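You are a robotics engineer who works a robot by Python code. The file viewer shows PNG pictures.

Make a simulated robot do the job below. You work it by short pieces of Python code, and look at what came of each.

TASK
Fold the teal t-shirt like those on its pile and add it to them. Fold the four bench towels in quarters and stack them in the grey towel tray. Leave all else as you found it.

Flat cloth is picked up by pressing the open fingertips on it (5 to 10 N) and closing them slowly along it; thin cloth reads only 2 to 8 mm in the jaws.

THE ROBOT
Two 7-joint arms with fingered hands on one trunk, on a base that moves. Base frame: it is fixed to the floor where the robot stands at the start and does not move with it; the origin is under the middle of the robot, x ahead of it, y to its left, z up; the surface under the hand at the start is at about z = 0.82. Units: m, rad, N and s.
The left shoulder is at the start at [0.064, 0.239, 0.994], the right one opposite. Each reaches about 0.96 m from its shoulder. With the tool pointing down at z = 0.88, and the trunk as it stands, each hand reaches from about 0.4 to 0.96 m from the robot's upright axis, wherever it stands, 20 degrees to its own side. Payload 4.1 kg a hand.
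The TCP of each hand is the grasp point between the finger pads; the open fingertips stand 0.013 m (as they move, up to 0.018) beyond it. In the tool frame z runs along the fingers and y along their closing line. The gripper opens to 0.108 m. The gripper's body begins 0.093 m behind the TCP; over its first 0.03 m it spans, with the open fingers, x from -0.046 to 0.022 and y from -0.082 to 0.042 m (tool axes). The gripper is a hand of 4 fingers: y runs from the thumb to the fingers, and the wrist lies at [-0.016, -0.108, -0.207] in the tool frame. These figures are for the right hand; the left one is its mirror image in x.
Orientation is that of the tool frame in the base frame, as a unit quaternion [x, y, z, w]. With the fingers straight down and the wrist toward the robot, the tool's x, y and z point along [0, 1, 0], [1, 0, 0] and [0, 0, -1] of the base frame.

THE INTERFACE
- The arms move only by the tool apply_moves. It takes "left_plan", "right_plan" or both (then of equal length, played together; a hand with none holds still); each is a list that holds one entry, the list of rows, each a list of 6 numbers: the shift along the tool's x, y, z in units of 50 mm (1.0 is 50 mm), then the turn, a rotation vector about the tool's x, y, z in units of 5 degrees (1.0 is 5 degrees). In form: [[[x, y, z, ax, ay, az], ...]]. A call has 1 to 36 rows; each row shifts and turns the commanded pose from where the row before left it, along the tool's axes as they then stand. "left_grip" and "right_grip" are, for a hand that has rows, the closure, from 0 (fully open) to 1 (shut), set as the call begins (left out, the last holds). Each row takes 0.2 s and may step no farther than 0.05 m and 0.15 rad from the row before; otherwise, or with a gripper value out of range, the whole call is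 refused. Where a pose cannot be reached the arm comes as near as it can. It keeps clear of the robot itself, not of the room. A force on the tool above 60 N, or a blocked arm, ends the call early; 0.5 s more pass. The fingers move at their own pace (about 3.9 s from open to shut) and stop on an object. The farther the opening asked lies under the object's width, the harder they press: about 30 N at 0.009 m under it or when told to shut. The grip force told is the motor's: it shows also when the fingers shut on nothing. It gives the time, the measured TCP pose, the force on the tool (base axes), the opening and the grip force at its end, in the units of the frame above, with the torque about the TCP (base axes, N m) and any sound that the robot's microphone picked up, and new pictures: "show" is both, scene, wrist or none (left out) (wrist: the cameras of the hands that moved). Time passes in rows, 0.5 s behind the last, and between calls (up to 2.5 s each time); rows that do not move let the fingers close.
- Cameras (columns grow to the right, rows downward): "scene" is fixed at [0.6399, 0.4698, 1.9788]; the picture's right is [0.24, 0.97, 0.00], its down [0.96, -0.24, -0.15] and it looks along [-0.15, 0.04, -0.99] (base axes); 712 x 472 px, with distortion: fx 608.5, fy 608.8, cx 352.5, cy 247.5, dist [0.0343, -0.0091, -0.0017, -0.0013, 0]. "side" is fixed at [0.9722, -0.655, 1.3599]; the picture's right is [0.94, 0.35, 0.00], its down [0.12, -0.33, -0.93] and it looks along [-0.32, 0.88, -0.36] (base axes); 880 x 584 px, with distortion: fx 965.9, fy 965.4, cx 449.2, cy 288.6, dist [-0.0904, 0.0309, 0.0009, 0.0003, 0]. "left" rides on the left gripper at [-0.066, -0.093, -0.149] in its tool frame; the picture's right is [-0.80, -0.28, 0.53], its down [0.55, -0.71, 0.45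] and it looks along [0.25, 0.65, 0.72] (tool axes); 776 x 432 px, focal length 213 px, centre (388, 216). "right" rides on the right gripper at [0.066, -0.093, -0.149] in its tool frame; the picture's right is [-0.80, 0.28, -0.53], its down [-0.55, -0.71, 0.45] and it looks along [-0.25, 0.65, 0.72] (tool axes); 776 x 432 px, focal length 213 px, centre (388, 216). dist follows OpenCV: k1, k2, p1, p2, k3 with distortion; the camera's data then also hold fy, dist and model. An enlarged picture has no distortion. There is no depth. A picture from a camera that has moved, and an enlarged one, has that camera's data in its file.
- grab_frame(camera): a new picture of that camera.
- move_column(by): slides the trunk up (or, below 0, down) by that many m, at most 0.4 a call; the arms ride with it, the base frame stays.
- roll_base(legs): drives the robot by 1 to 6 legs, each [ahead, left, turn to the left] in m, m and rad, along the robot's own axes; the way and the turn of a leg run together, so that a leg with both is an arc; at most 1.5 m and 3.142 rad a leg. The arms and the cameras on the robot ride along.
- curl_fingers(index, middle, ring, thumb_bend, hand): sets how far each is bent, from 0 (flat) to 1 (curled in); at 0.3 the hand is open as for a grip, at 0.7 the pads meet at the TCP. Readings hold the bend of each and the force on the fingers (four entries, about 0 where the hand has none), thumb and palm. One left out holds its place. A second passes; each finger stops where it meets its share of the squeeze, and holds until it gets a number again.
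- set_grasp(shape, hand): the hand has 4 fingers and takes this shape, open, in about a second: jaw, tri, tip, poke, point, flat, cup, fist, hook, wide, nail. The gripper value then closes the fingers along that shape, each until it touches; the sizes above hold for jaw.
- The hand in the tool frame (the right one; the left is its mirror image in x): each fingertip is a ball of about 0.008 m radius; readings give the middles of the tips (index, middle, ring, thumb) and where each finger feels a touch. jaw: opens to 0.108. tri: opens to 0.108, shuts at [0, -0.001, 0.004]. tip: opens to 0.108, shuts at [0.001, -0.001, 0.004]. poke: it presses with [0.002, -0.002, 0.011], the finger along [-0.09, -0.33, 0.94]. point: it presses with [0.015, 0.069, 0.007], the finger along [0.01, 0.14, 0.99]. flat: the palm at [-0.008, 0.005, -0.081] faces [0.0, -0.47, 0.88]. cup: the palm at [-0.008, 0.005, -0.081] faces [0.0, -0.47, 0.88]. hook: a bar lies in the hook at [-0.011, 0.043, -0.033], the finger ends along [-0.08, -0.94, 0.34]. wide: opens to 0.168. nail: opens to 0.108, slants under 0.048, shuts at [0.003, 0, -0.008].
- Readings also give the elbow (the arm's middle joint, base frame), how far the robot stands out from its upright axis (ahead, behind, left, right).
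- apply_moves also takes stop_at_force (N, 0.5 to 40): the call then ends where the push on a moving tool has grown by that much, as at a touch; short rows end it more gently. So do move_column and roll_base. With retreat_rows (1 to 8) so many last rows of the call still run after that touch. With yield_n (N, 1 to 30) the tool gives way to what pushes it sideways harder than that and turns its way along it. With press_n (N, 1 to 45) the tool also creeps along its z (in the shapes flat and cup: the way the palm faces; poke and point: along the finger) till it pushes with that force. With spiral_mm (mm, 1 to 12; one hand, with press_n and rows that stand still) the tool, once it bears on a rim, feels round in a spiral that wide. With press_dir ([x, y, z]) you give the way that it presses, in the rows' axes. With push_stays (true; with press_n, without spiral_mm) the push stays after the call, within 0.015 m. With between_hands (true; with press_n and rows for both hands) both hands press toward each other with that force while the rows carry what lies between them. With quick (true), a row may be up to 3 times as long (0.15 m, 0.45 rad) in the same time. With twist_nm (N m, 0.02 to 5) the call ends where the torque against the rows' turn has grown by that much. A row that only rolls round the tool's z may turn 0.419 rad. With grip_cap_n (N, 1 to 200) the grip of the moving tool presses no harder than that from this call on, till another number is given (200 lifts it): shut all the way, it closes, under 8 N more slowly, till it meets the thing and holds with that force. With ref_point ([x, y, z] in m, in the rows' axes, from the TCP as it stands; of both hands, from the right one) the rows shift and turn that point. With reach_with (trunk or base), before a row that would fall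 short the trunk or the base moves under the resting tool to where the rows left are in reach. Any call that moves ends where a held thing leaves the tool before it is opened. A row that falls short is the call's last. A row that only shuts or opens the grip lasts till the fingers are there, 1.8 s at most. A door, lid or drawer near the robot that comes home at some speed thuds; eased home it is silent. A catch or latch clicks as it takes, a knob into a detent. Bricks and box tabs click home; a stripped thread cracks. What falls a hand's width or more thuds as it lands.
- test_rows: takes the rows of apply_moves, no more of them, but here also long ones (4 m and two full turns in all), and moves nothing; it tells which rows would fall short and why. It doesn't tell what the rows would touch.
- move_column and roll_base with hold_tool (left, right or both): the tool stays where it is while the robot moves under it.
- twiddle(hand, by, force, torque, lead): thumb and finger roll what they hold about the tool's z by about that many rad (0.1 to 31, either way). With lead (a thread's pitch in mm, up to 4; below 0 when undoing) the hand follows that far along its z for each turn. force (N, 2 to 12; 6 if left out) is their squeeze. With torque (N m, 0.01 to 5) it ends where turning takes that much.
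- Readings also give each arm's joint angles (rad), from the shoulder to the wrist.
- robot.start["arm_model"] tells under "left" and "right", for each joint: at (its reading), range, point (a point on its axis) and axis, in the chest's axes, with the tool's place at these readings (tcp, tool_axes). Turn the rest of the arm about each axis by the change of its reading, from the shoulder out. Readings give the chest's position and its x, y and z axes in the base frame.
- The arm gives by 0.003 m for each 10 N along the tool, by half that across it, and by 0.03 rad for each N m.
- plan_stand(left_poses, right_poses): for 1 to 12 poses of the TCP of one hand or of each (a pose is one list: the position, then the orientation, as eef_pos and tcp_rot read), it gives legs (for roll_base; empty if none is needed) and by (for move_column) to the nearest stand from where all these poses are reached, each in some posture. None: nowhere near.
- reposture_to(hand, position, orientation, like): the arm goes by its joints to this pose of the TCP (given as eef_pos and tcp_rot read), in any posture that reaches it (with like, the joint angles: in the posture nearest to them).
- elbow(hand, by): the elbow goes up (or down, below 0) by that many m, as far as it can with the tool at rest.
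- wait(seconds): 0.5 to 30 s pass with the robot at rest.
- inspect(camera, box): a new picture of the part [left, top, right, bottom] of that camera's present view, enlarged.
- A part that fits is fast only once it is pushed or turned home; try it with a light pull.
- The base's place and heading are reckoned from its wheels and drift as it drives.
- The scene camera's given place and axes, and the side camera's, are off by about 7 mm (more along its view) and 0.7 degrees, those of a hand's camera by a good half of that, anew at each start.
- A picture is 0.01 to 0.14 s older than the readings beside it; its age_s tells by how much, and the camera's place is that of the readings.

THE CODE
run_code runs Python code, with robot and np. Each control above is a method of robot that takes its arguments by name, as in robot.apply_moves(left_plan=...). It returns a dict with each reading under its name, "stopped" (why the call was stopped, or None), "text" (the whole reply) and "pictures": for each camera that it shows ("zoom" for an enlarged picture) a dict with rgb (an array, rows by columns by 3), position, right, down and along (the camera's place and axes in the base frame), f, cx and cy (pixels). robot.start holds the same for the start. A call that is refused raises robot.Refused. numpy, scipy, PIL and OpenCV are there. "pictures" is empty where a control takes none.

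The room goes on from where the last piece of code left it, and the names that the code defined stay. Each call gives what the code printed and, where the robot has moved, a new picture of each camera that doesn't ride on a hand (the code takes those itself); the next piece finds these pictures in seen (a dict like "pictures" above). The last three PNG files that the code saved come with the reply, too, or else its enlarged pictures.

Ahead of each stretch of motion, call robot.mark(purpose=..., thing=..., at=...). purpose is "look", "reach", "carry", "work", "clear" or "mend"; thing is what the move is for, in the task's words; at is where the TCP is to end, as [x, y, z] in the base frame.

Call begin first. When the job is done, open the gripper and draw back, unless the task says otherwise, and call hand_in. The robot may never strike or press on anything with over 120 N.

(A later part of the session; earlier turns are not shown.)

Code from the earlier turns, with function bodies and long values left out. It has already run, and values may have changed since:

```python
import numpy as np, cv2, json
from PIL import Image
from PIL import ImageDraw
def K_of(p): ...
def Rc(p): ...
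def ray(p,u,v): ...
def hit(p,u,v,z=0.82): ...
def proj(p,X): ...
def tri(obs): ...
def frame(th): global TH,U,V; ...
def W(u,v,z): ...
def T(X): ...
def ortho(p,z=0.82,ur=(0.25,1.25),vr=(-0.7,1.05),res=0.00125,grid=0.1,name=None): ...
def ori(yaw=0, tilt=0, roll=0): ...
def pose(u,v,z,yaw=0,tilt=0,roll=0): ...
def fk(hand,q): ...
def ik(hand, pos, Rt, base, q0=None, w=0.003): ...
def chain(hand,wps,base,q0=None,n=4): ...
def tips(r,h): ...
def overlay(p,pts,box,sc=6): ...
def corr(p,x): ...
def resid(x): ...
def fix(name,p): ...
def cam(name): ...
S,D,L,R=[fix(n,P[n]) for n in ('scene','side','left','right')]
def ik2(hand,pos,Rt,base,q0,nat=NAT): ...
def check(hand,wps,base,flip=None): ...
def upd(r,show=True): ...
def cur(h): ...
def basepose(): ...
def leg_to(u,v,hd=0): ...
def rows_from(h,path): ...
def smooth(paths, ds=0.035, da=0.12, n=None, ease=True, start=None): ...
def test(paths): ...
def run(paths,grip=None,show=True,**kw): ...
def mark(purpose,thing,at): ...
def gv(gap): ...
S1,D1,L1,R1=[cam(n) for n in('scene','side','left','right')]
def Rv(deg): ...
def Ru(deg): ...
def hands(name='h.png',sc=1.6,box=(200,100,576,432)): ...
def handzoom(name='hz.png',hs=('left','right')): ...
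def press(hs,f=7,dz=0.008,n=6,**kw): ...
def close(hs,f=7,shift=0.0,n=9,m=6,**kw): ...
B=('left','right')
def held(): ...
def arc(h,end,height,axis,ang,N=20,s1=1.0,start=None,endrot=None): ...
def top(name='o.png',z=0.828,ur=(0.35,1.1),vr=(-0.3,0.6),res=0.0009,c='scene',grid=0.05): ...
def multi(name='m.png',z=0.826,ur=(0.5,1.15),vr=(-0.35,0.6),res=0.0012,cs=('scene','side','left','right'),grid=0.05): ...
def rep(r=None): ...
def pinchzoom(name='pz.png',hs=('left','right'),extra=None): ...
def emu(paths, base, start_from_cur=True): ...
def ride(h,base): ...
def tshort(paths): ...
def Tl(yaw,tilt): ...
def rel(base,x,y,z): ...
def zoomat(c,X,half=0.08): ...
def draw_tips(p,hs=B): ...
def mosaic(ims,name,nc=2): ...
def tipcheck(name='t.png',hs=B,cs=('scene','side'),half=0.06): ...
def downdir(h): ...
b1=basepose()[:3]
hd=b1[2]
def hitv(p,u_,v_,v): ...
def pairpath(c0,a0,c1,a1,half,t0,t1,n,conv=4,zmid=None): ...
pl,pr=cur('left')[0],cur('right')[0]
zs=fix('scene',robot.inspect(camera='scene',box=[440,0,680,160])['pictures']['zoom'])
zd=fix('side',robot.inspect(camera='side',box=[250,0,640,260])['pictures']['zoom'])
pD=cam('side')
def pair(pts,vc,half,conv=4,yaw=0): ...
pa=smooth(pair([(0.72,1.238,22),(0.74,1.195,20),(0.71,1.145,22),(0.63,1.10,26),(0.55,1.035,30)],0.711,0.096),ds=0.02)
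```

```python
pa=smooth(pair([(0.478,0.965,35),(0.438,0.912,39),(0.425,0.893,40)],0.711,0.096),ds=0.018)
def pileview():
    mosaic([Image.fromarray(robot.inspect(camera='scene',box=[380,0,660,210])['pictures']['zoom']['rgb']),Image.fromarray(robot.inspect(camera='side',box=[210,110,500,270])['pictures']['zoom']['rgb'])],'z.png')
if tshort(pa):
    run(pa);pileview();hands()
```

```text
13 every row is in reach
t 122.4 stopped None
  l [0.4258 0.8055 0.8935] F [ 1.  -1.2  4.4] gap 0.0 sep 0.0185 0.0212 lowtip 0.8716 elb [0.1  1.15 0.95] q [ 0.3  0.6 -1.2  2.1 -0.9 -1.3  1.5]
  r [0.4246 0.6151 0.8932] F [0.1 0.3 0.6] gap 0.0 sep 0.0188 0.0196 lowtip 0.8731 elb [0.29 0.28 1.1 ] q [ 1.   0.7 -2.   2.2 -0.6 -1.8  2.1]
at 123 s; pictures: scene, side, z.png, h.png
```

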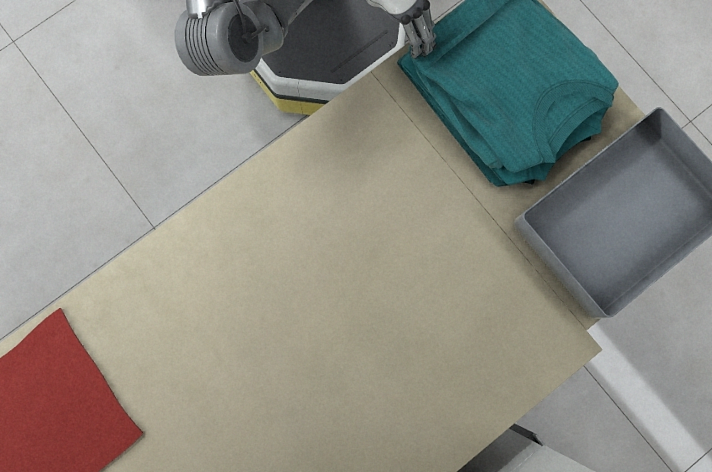

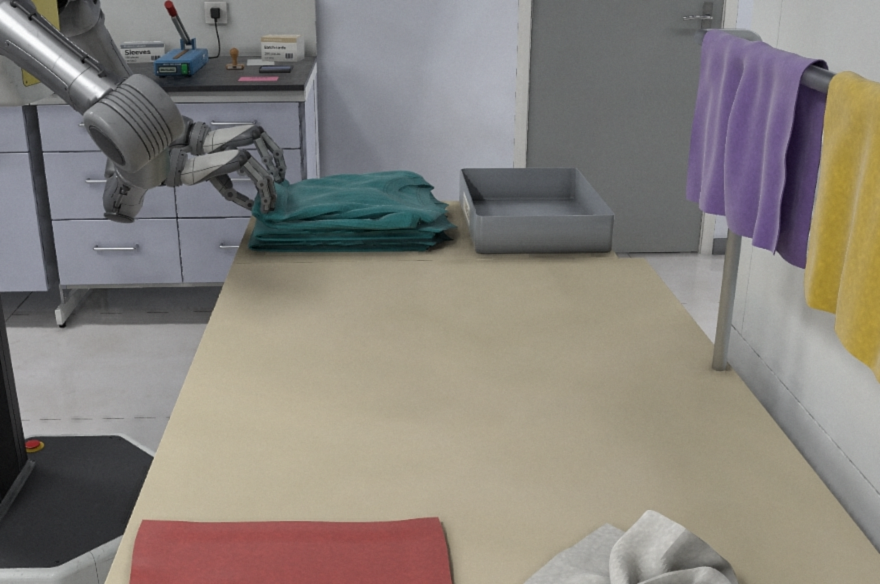

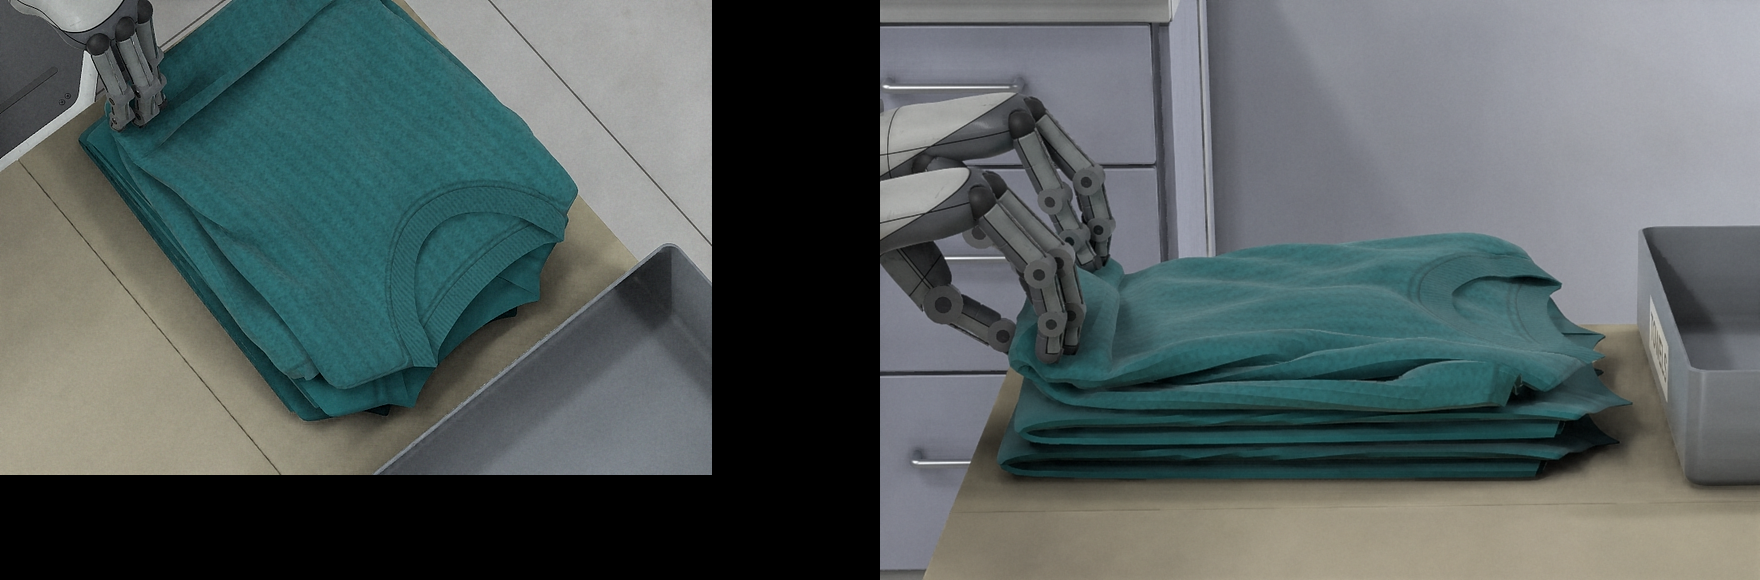

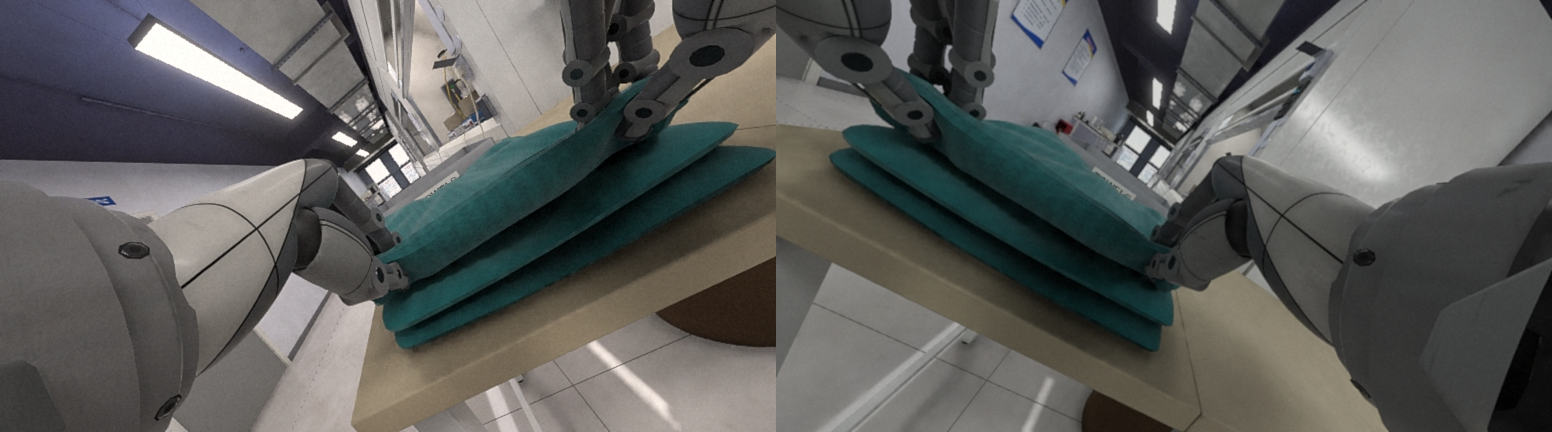

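```python
hl,hr=cam('left'),cam('right')
mark('clear','teal t-shirt',(0.42,0.81,1.0))
pa=smooth(pair([(0.426,0.895,40)],0.711,0.096),n=5,ease=False)
pb=smooth(pair([(0.40,0.912,38),(0.385,0.945,28),(0.42,1.01,10)],0.711,0.098),ds=0.022,start={h:pa[h][-1] for h in B})
pa={h:pa[h]+pb[h] for h in B}
if tshort(pa):
    run(pa,grip={'left':gv(0.036),'right':gv(0.036)});pileview();hands()
ortho(hl,z=0.0,ur=(0,1.6),vr=(-0.9,1.2),res=0.003,grid=0.1,name='o.png')
```

```text
14 every row is in reach
t 127.0 stopped None
  l [0.4197 0.8093 1.0093] F [1.1 0.2 2.9] gap 0.0359 sep 0.0531 0.0516 lowtip 0.9936 elb [0.22 1.08 0.97] q [ 0.5  0.5 -0.9  2.5  0.  -2.   1.1]
  r [0.4196 0.6127 1.01  ] F [-0.8 -0.1 -0.6] gap 0.0377 sep 0.0529 0.0535 lowtip 0.9946 elb [0.21 0.33 0.98] q [ 0.6  0.5 -0.9  2.5  0.1 -1.9  1.1]
at 127 s; pictures: scene, side, z.png, h.png, o.png
```

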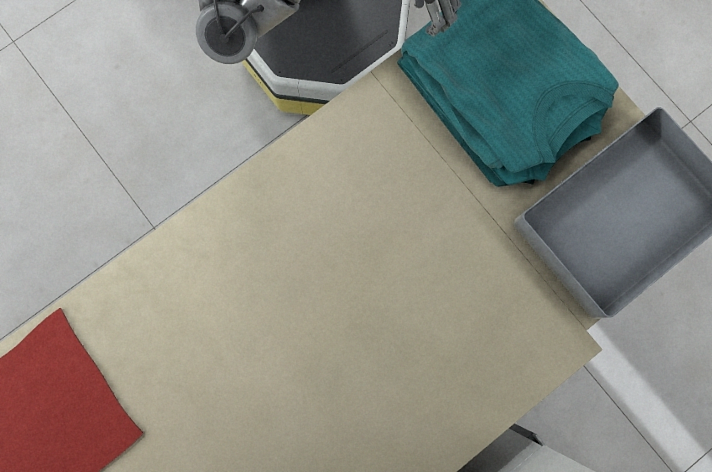

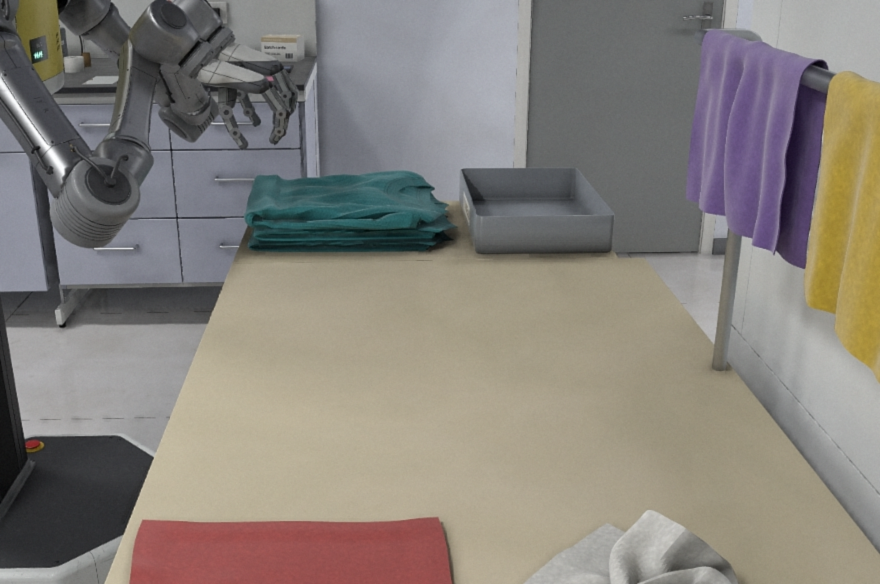

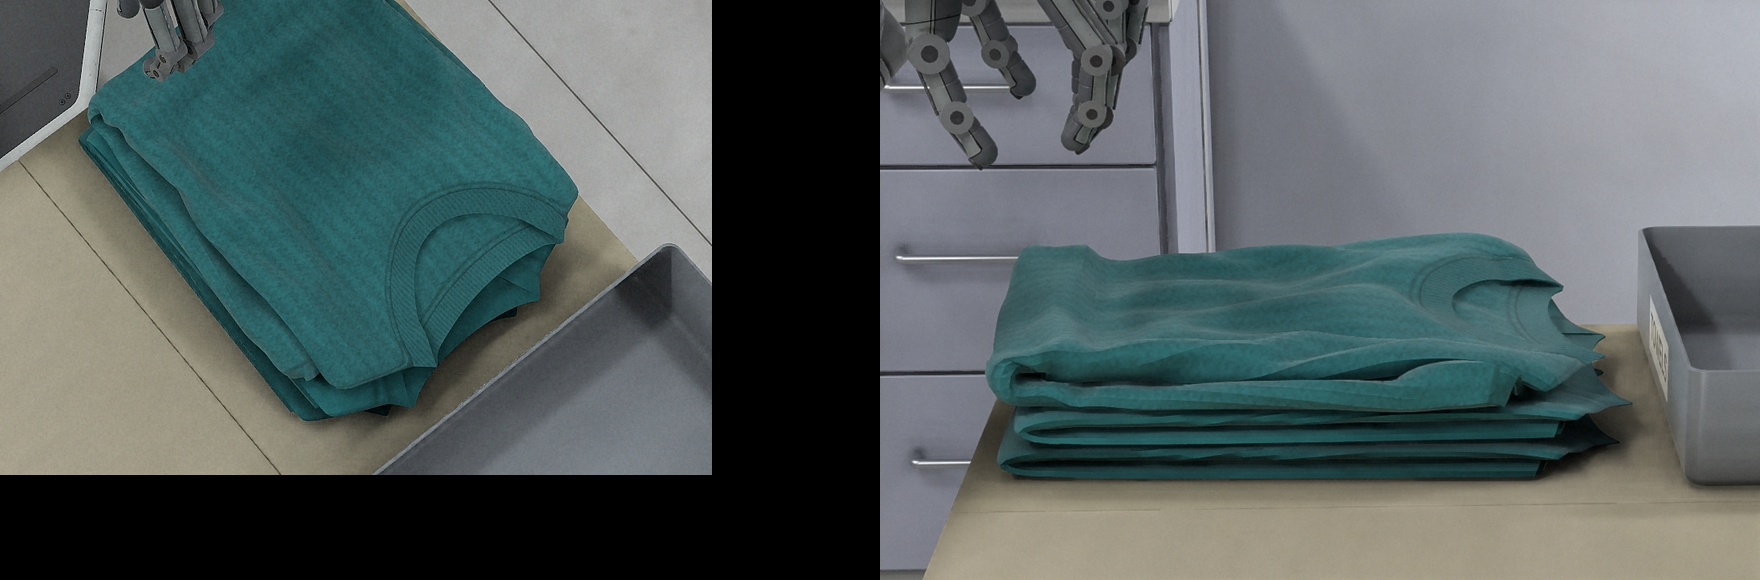

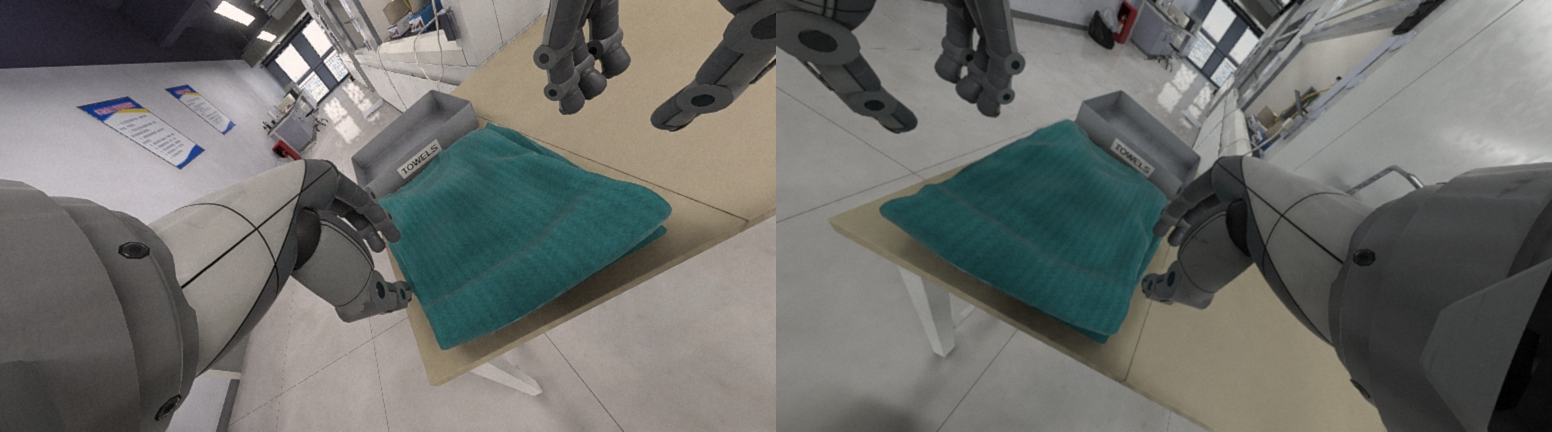

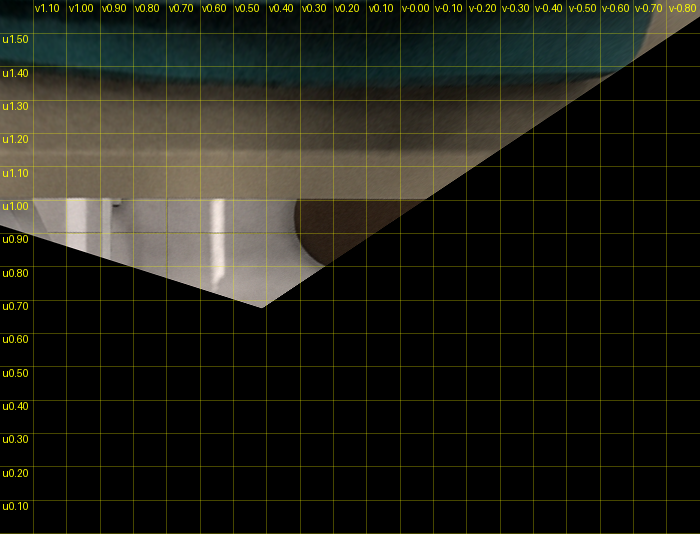

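```python
a=ortho(R,z=0.0,ur=(-0.4,1.4),vr=(-2.4,0.0),res=0.003,grid=0.2);b_=ortho(R1,z=0.0,ur=(-0.4,1.4),vr=(-2.4,0.0),res=0.003,grid=0.2)
mosaic([a,b_],'o.png')
zs=fix('scene',robot.inspect(camera='scene',box=[490,90,712,330])['pictures']['zoom']);zd=fix('side',robot.inspect(camera='side',box=[440,150,640,270])['pictures']['zoom'])
mosaic([Image.fromarray(zs['rgb']),Image.fromarray(zd['rgb'])],'z.png');print(zs['rgb'].shape)
```

```text
(475, 712, 3)
at 127 s; pictures: o.png, z.png
```

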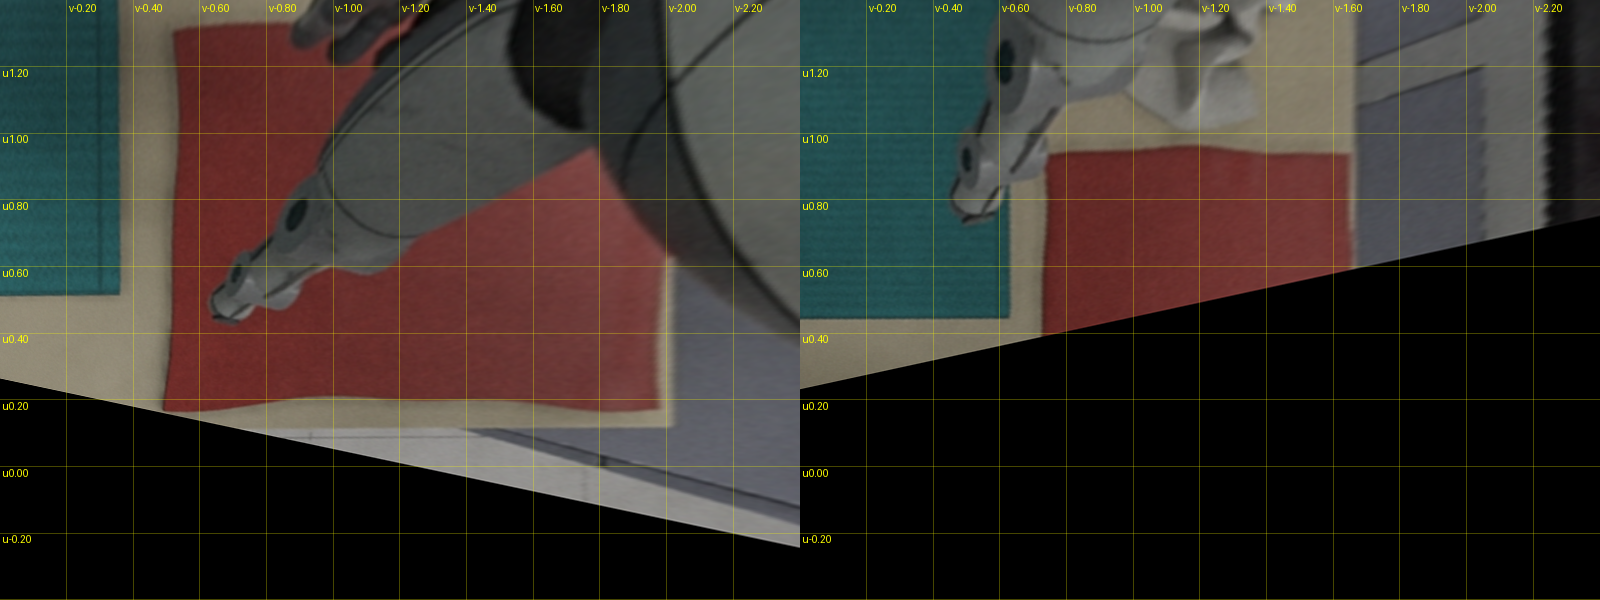

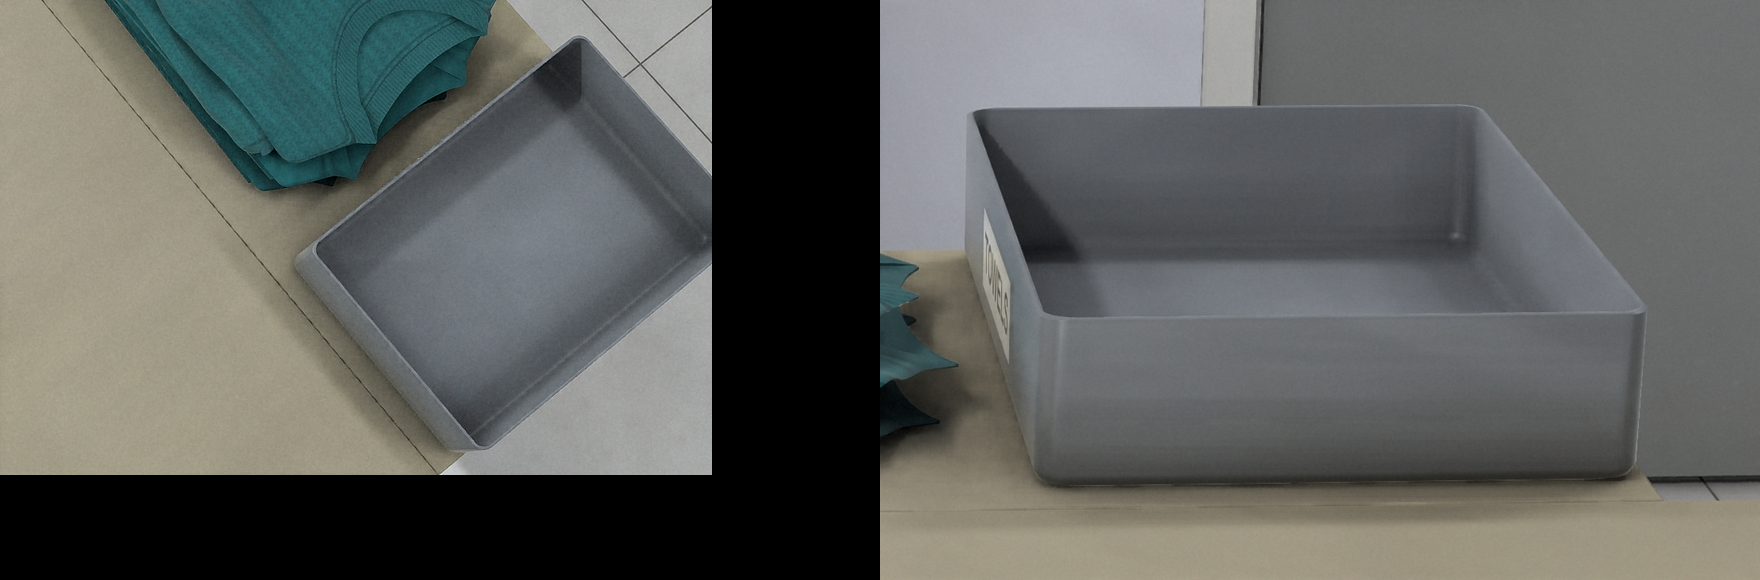

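```python
for a,b in [((312,245),(1043-880,318)),((485,453),(1648-880,312)),((581,33),(972-880,108))]:
    X_,e=tri([(zs,*a),(zd,*b)]);print(T(X_),e)
bs=(-0.04,-0.38,0);st={h:ride(h,bs) for h in B};print(st['left'][0],st['right'][0])
wp={'left':[((0.53,-0.245,0.9),ori(0)),((0.535,-0.245,0.835),ori(0)),((0.56,-0.245,1.03),ori(0,5))],'right':[((0.53,-0.56,0.9),ori(0)),((0.535,-0.56,0.835),ori(0)),((0.56,-0.56,1.03),ori(0,5))]}
tshort(emu(smooth(wp,ds=0.04,start=st),bs))
```

```text
[0.7842 0.554  0.8902] [0.0002 0.0002]
[1.021  0.5531 0.8916] [0.0014 0.0014]
[0.7838 0.8835 0.8922] [0.0002 0.0002]
[ 0.4609 -0.2824  1.0093] [ 0.462  -0.4789  1.01  ]
13 every row is in reach
at 127 s; pictures: scene, side
```

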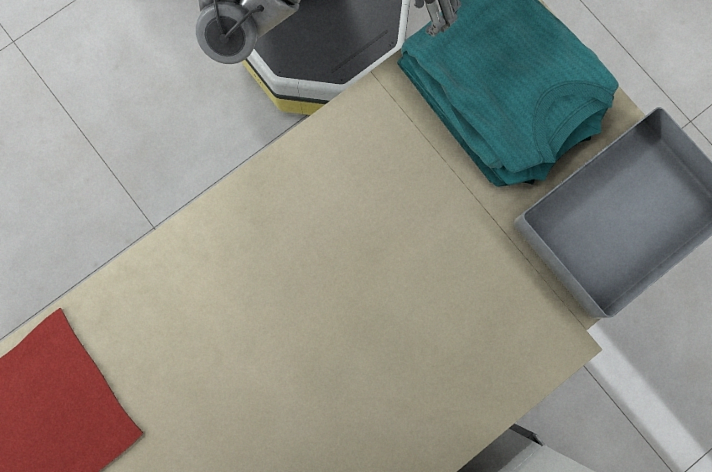

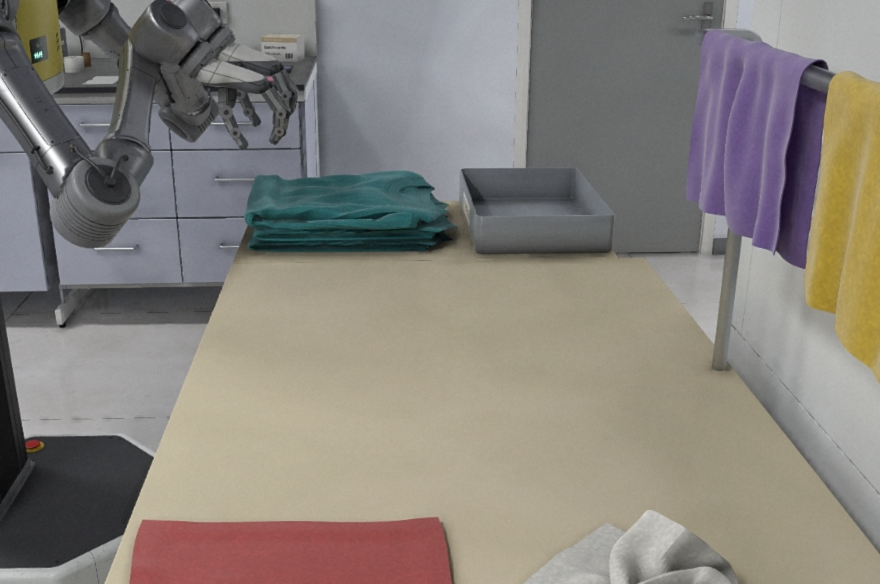

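```python
mark('reach','red bench towel',(0.535,-0.245,0.835))
r=upd(robot.roll_base(legs=[leg_to(-0.01,-0.39,0)]));print(basepose())
ps=multi(z=0.824,ur=(0.3,1.1),vr=(-0.75,0.05),res=0.001,cs=('scene','side','left','right'))
hands()
```

```text
t 132.7 stopped None
  l [ 0.5043 -0.263   1.0093] F [ 1.3 -0.8  2.5] gap 0.0359 sep 0.0531 0.0516 lowtip 0.9936 elb [0.3  0.01 0.97] q [ 0.5  0.5 -0.9  2.5  0.  -2.   1.1]
  r [ 0.5061 -0.4596  1.0102] F [1.  0.2 1.5] gap 0.0377 sep 0.0529 0.0535 lowtip 0.9947 elb [ 0.3  -0.74  0.98] q [ 0.6  0.5 -0.9  2.5  0.1 -1.9  1.1]
(np.float64(0.006066045182715764), np.float64(-0.3614508723130175), np.float64(0.20800207257306982), 1.2602)
at 133 s; pictures: scene, side, m.png, h.png
```

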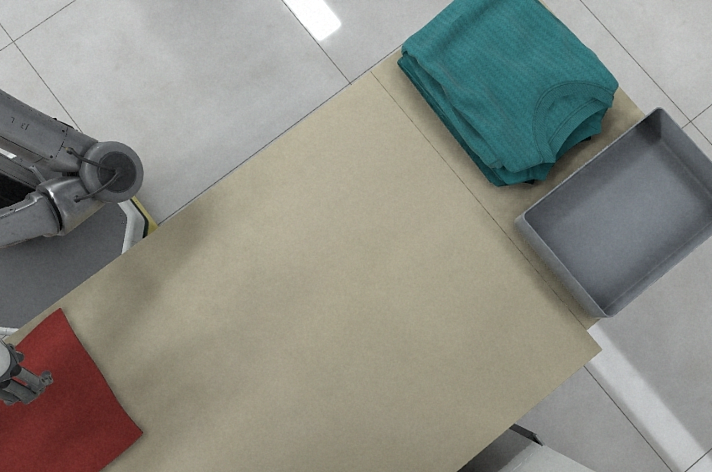

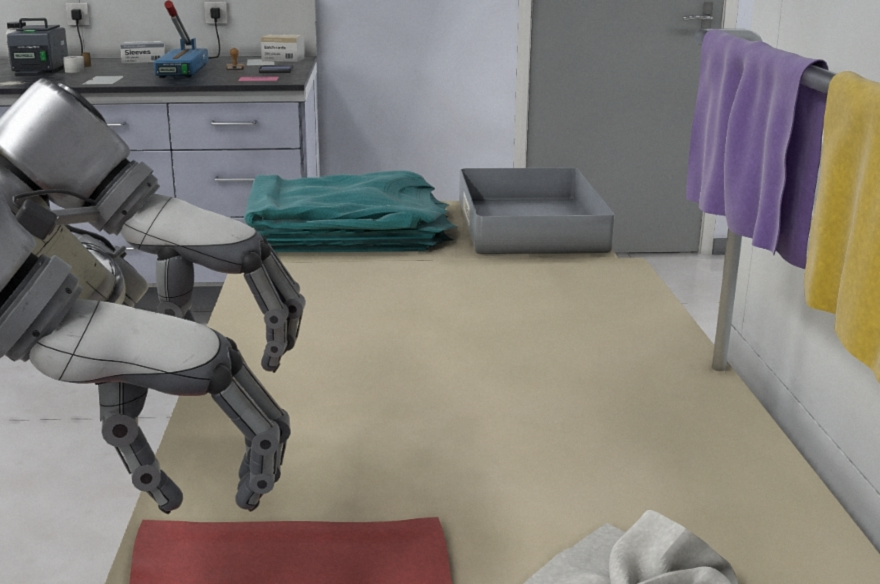

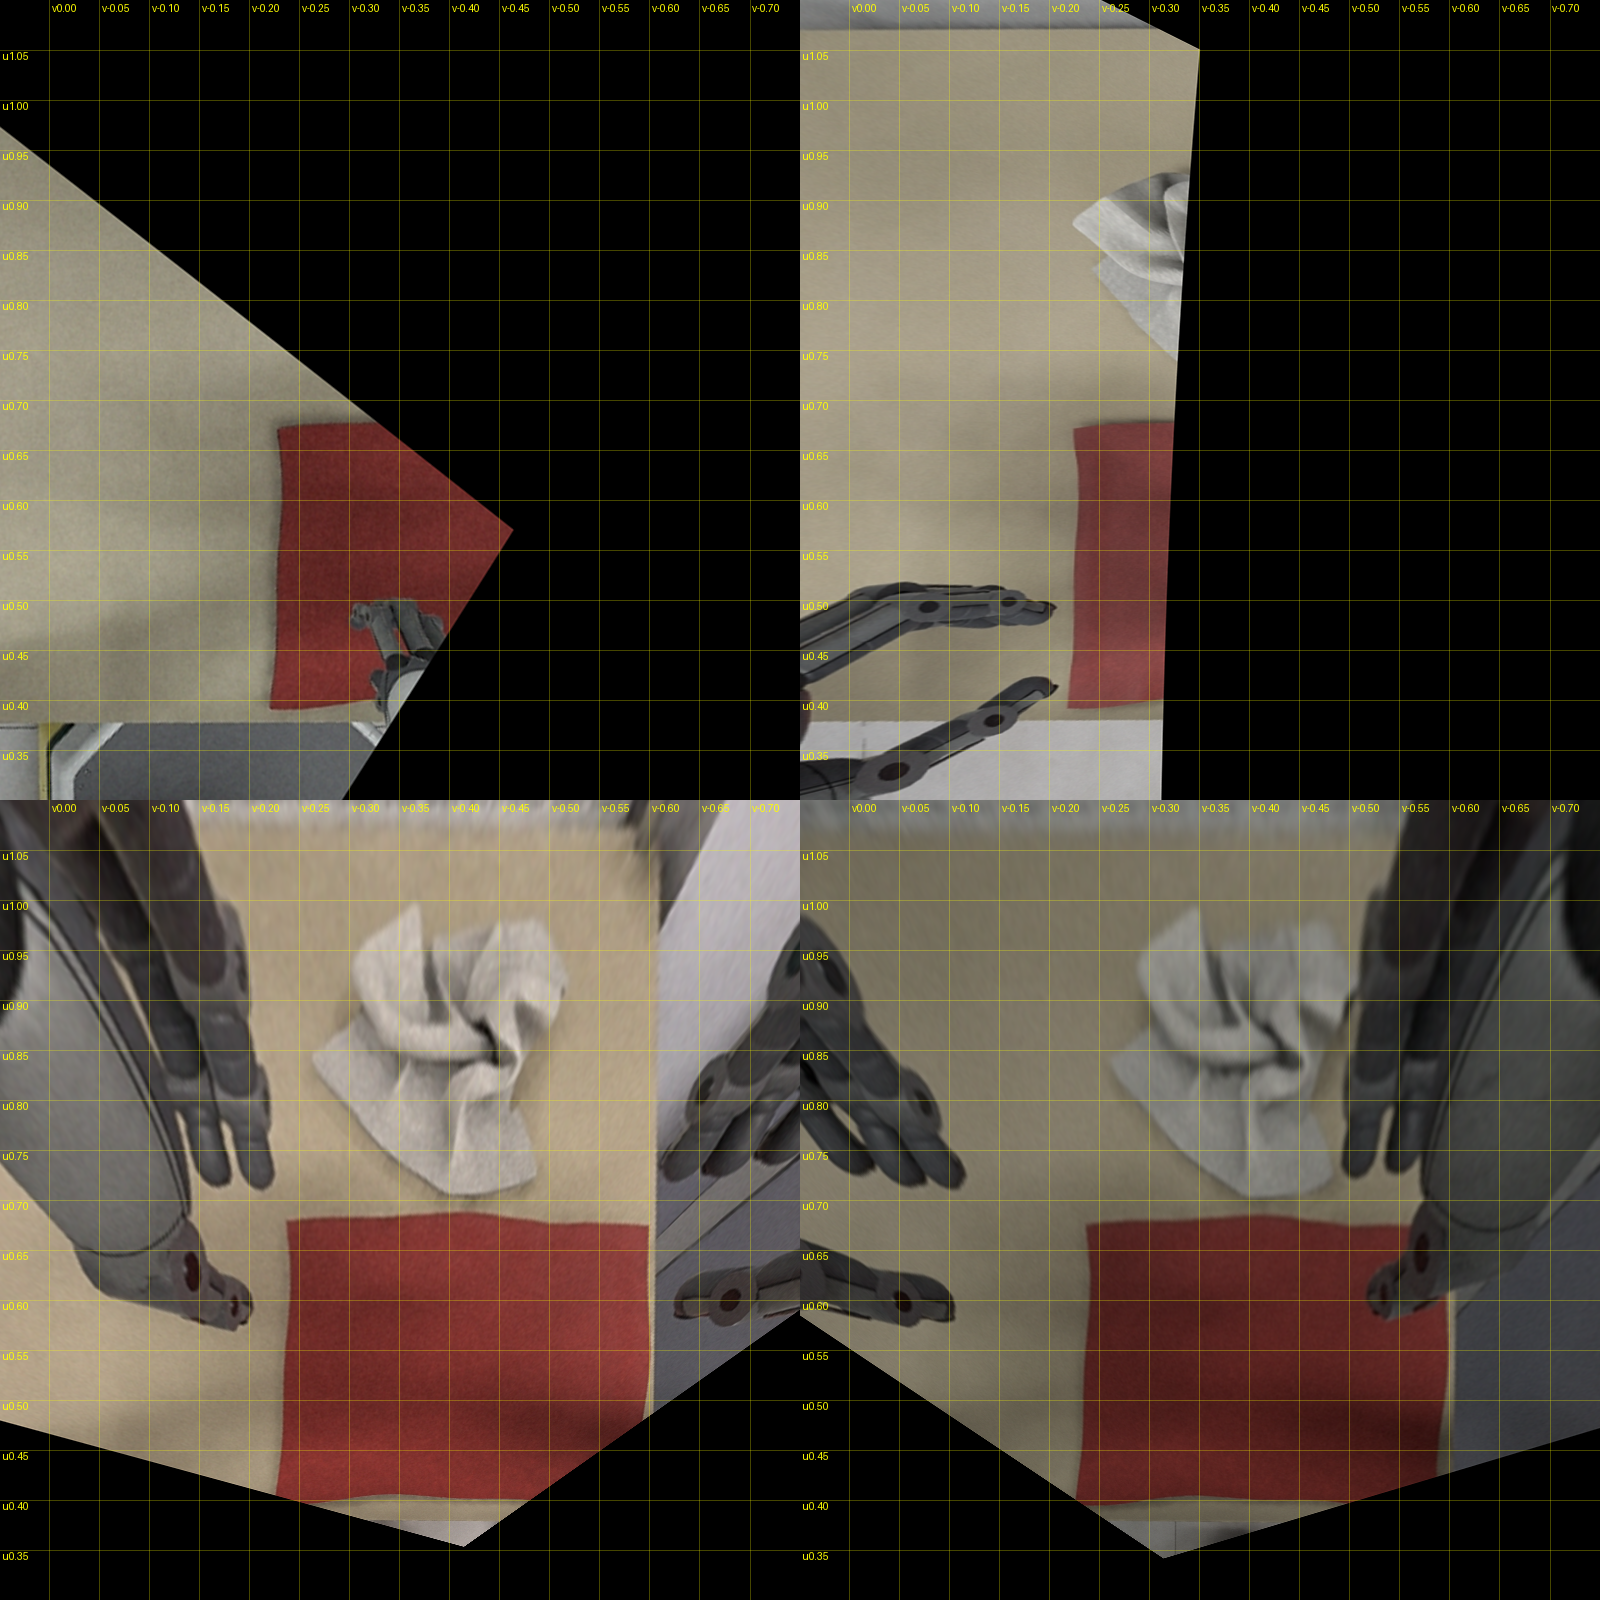

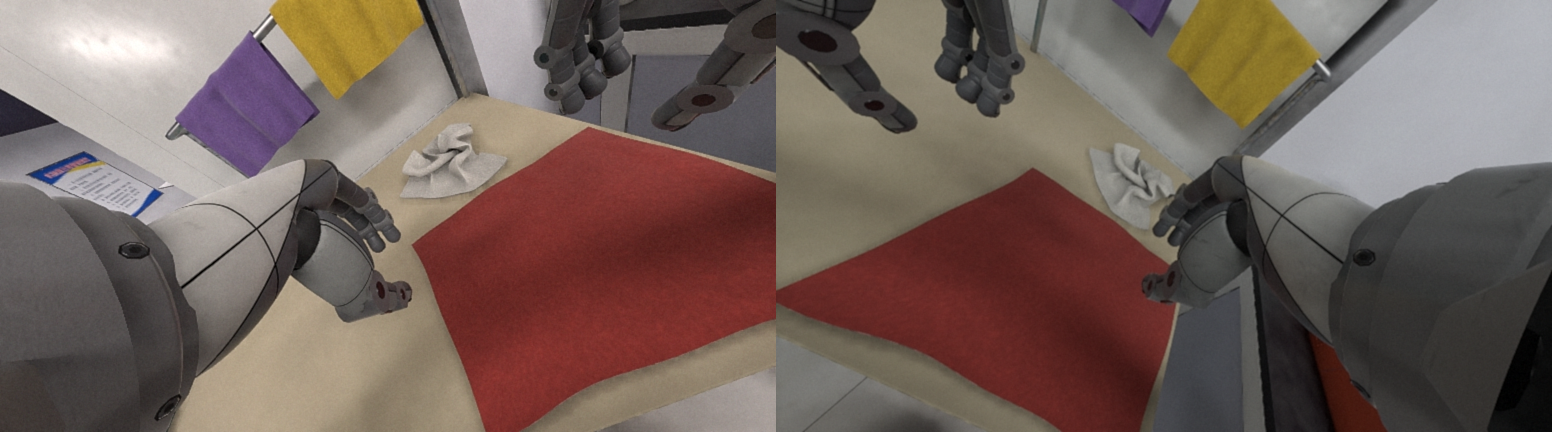

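```python
zl=fix('left',robot.inspect(camera='left',box=[150,0,450,190])['pictures']['zoom']);zr=fix('right',robot.inspect(camera='right',box=[320,0,580,150])['pictures']['zoom']);zd=fix('side',robot.inspect(camera='side',box=[680,20,880,400])['pictures']['zoom'])
def front(p,u=0.98,vr=(-0.65,0.2),zr=(0.95,1.35),res=0.001,grid=0.05):
    zs_=np.arange(zr[1],zr[0],-res);vs=np.arange(vr[1],vr[0],-res);zz,vv=np.meshgrid(zs_,vs,indexing='ij')
    X=u*U+vv.reshape(-1,1)*V+zz.reshape(-1,1)*np.array([0,0,1.])
    q=np.nan_to_num(proj(p,X),nan=-1e4).reshape(len(zs_),len(vs),2).astype(np.float32)
    I=Image.fromarray(cv2.remap(np.ascontiguousarray(p['rgb']),q[...,0],q[...,1],cv2.INTER_CUBIC));d=ImageDraw.Draw(I,'RGBA')
    for z in np.arange(np.ceil(zr[0]/grid)*grid,zr[1],grid):
        y=(zr[1]-z)/res;d.line([(0,y),(I.width,y)],fill=(0,255,255,70));d.text((2,y),'z%.2f'%z,fill=(0,255,255,255))
    for v in np.arange(np.ceil(vr[0]/grid)*grid,vr[1],grid):
        x=(vr[1]-v)/res;d.line([(x,0),(x,I.height)],fill=(0,255,255,70));d.text((x+2,2),'v%.2f'%v,fill=(0,255,255,255))
    return I
mosaic([Image.fromarray(zl['rgb']),Image.fromarray(zr['rgb']),Image.fromarray(zd['rgb'])],'z.png')
mosaic([front(zl),front(zr)],'f.png')
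```

```text
at 133 s; pictures: z.png, f.png
```

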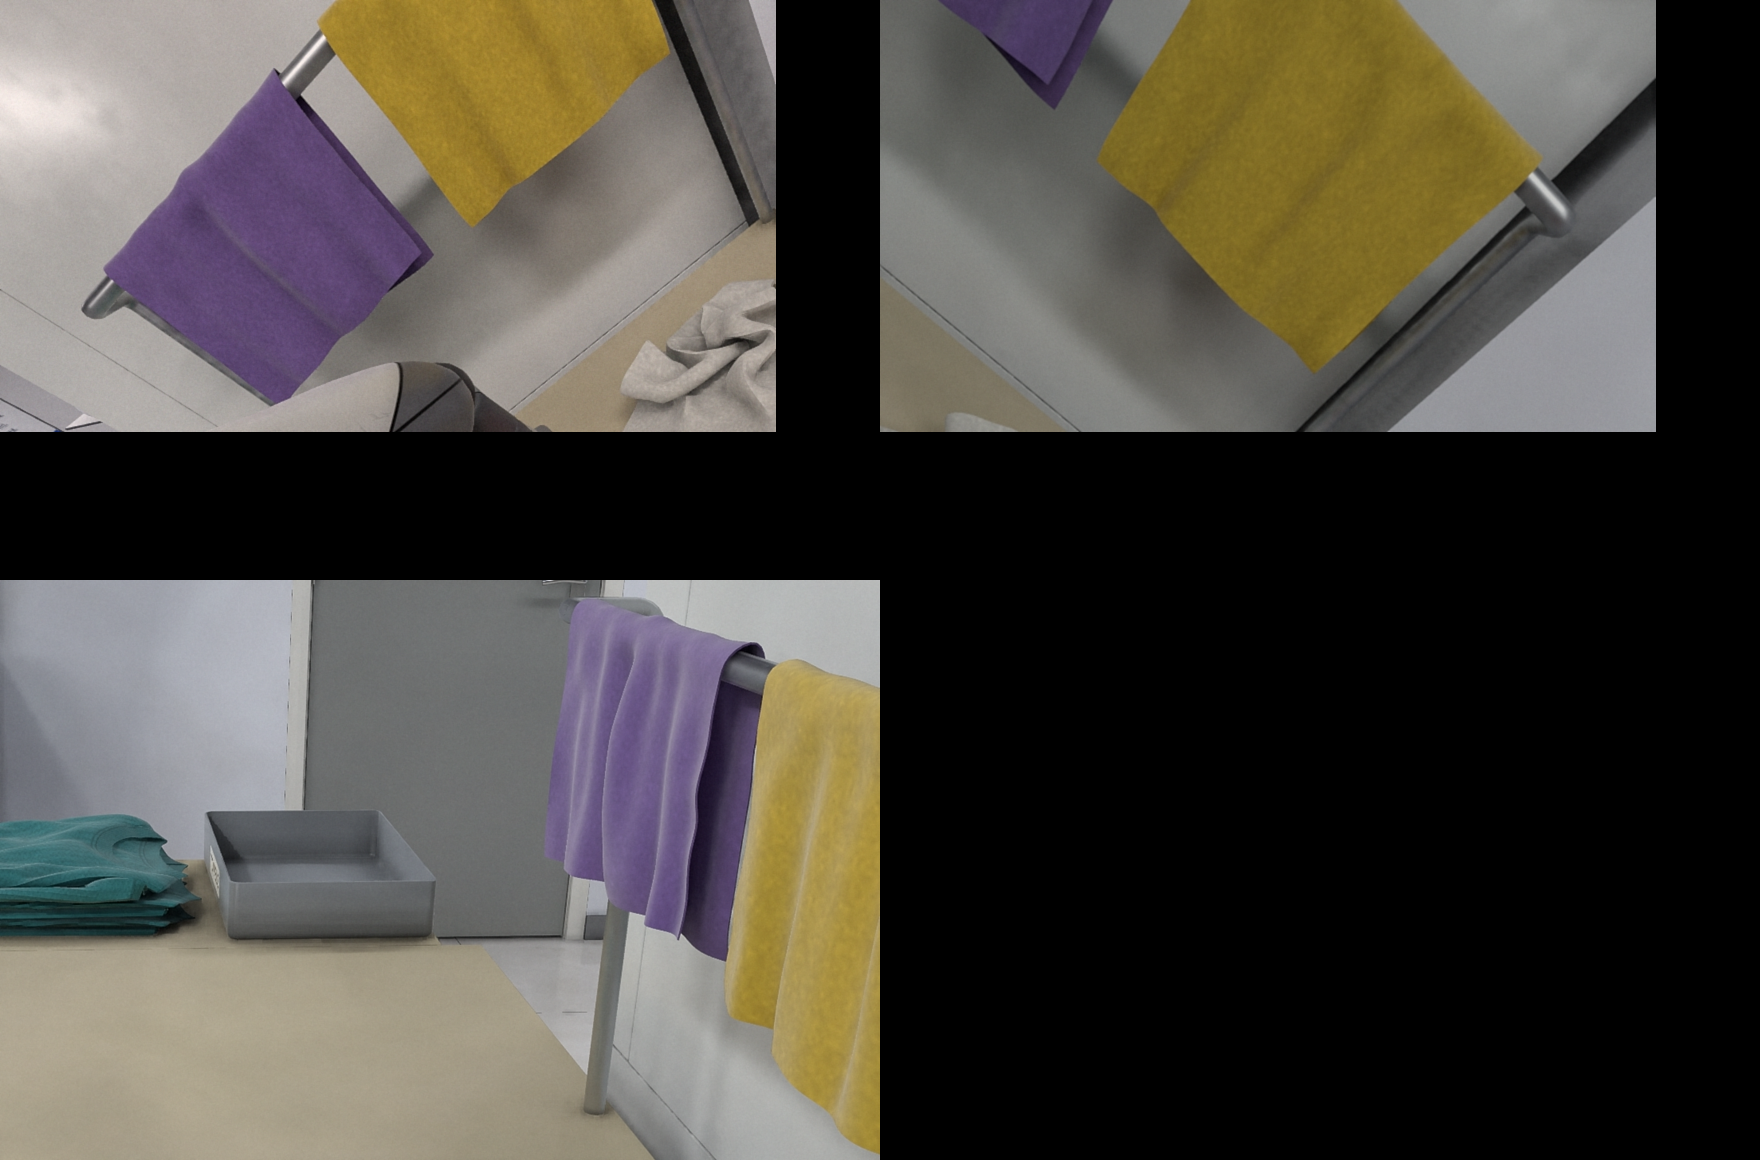

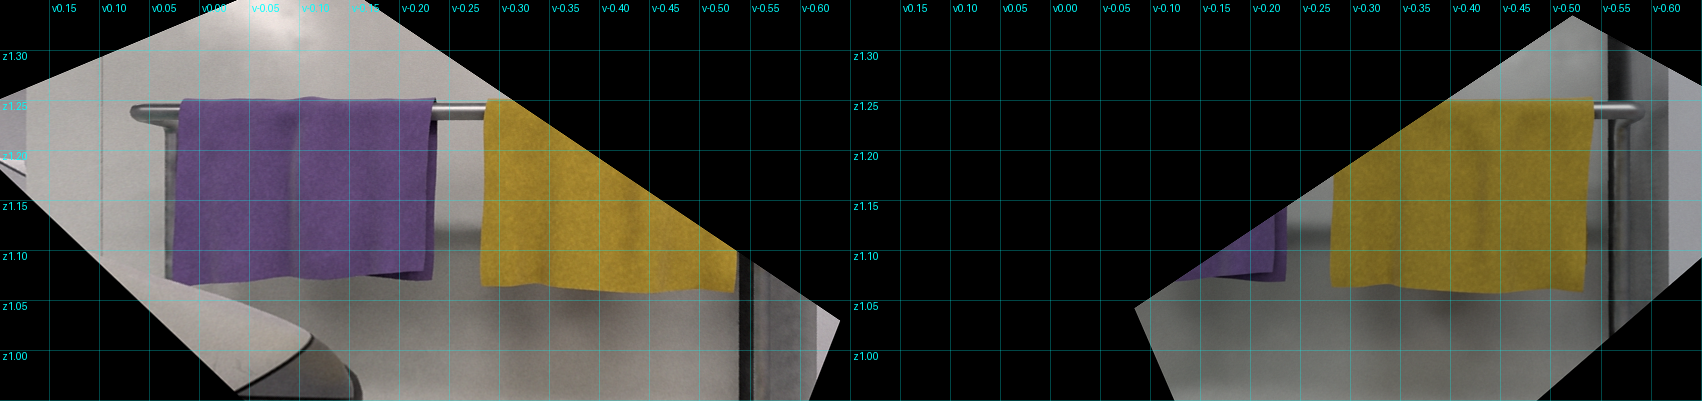

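```python
wp={'left':[((0.62,-0.37,0.93),ori(-62)),((0.664,-0.415,0.875),ori(-90)),((0.666,-0.417,0.843),ori(-92))],'right':[((0.44,-0.43,0.93),ori(60)),((0.424,-0.41,0.875),ori(86)),((0.423,-0.409,0.843),ori(88))]}
pa=smooth(wp,ds=0.03,da=0.125)
pl=smooth({'left':[((0.666,-0.417,1.04),ori(-92))],'right':[((0.423,-0.409,1.04),ori(88))]},ds=0.04,start={h:pa[h][-1] for h in B})
if tshort({h:pa[h]+pl[h] for h in B}):
    run(pa,grip={'left':gv(0.034),'right':gv(0.034)})
    r=press(B,7,0.009,n=8);hands()
```

```text
23 every row is in reach
t 136.3 stopped None
  l [ 0.6658 -0.4183  0.8424] F [0.6 0.5 3. ] gap 0.0351 sep 0.0515 0.0506 lowtip 0.8301 elb [ 0.42 -0.09  1.08] q [ 1.   0.3 -0.9  1.3  1.4 -1.1 -0.7]
  r [ 0.4228 -0.4098  0.8423] F [ 1.3 -0.6  2.2] gap 0.0322 sep 0.0492 0.0508 lowtip 0.8293 elb [ 0.2  -0.74  0.92] q [ 0.3  0.4 -0.6  2.2  0.9 -1.5 -0.4]
t 138.4 stopped None
  l [ 0.6663 -0.4182  0.8366] F [-1.1  0.4  6.5] gap 0.0351 sep 0.0507 0.0516 lowtip 0.8245 elb [ 0.42 -0.09  1.07] q [ 1.   0.3 -0.9  1.2  1.4 -1.1 -0.8]
  r [ 0.423  -0.4091  0.8354] F [ 1.7 -1.2  5.3] gap 0.0333 sep 0.0435 0.0453 lowtip 0.8234 elb [ 0.2  -0.74  0.92] q [ 0.2  0.4 -0.7  2.2  0.9 -1.5 -0.5]
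at 139 s; pictures: scene, side, h.png
```

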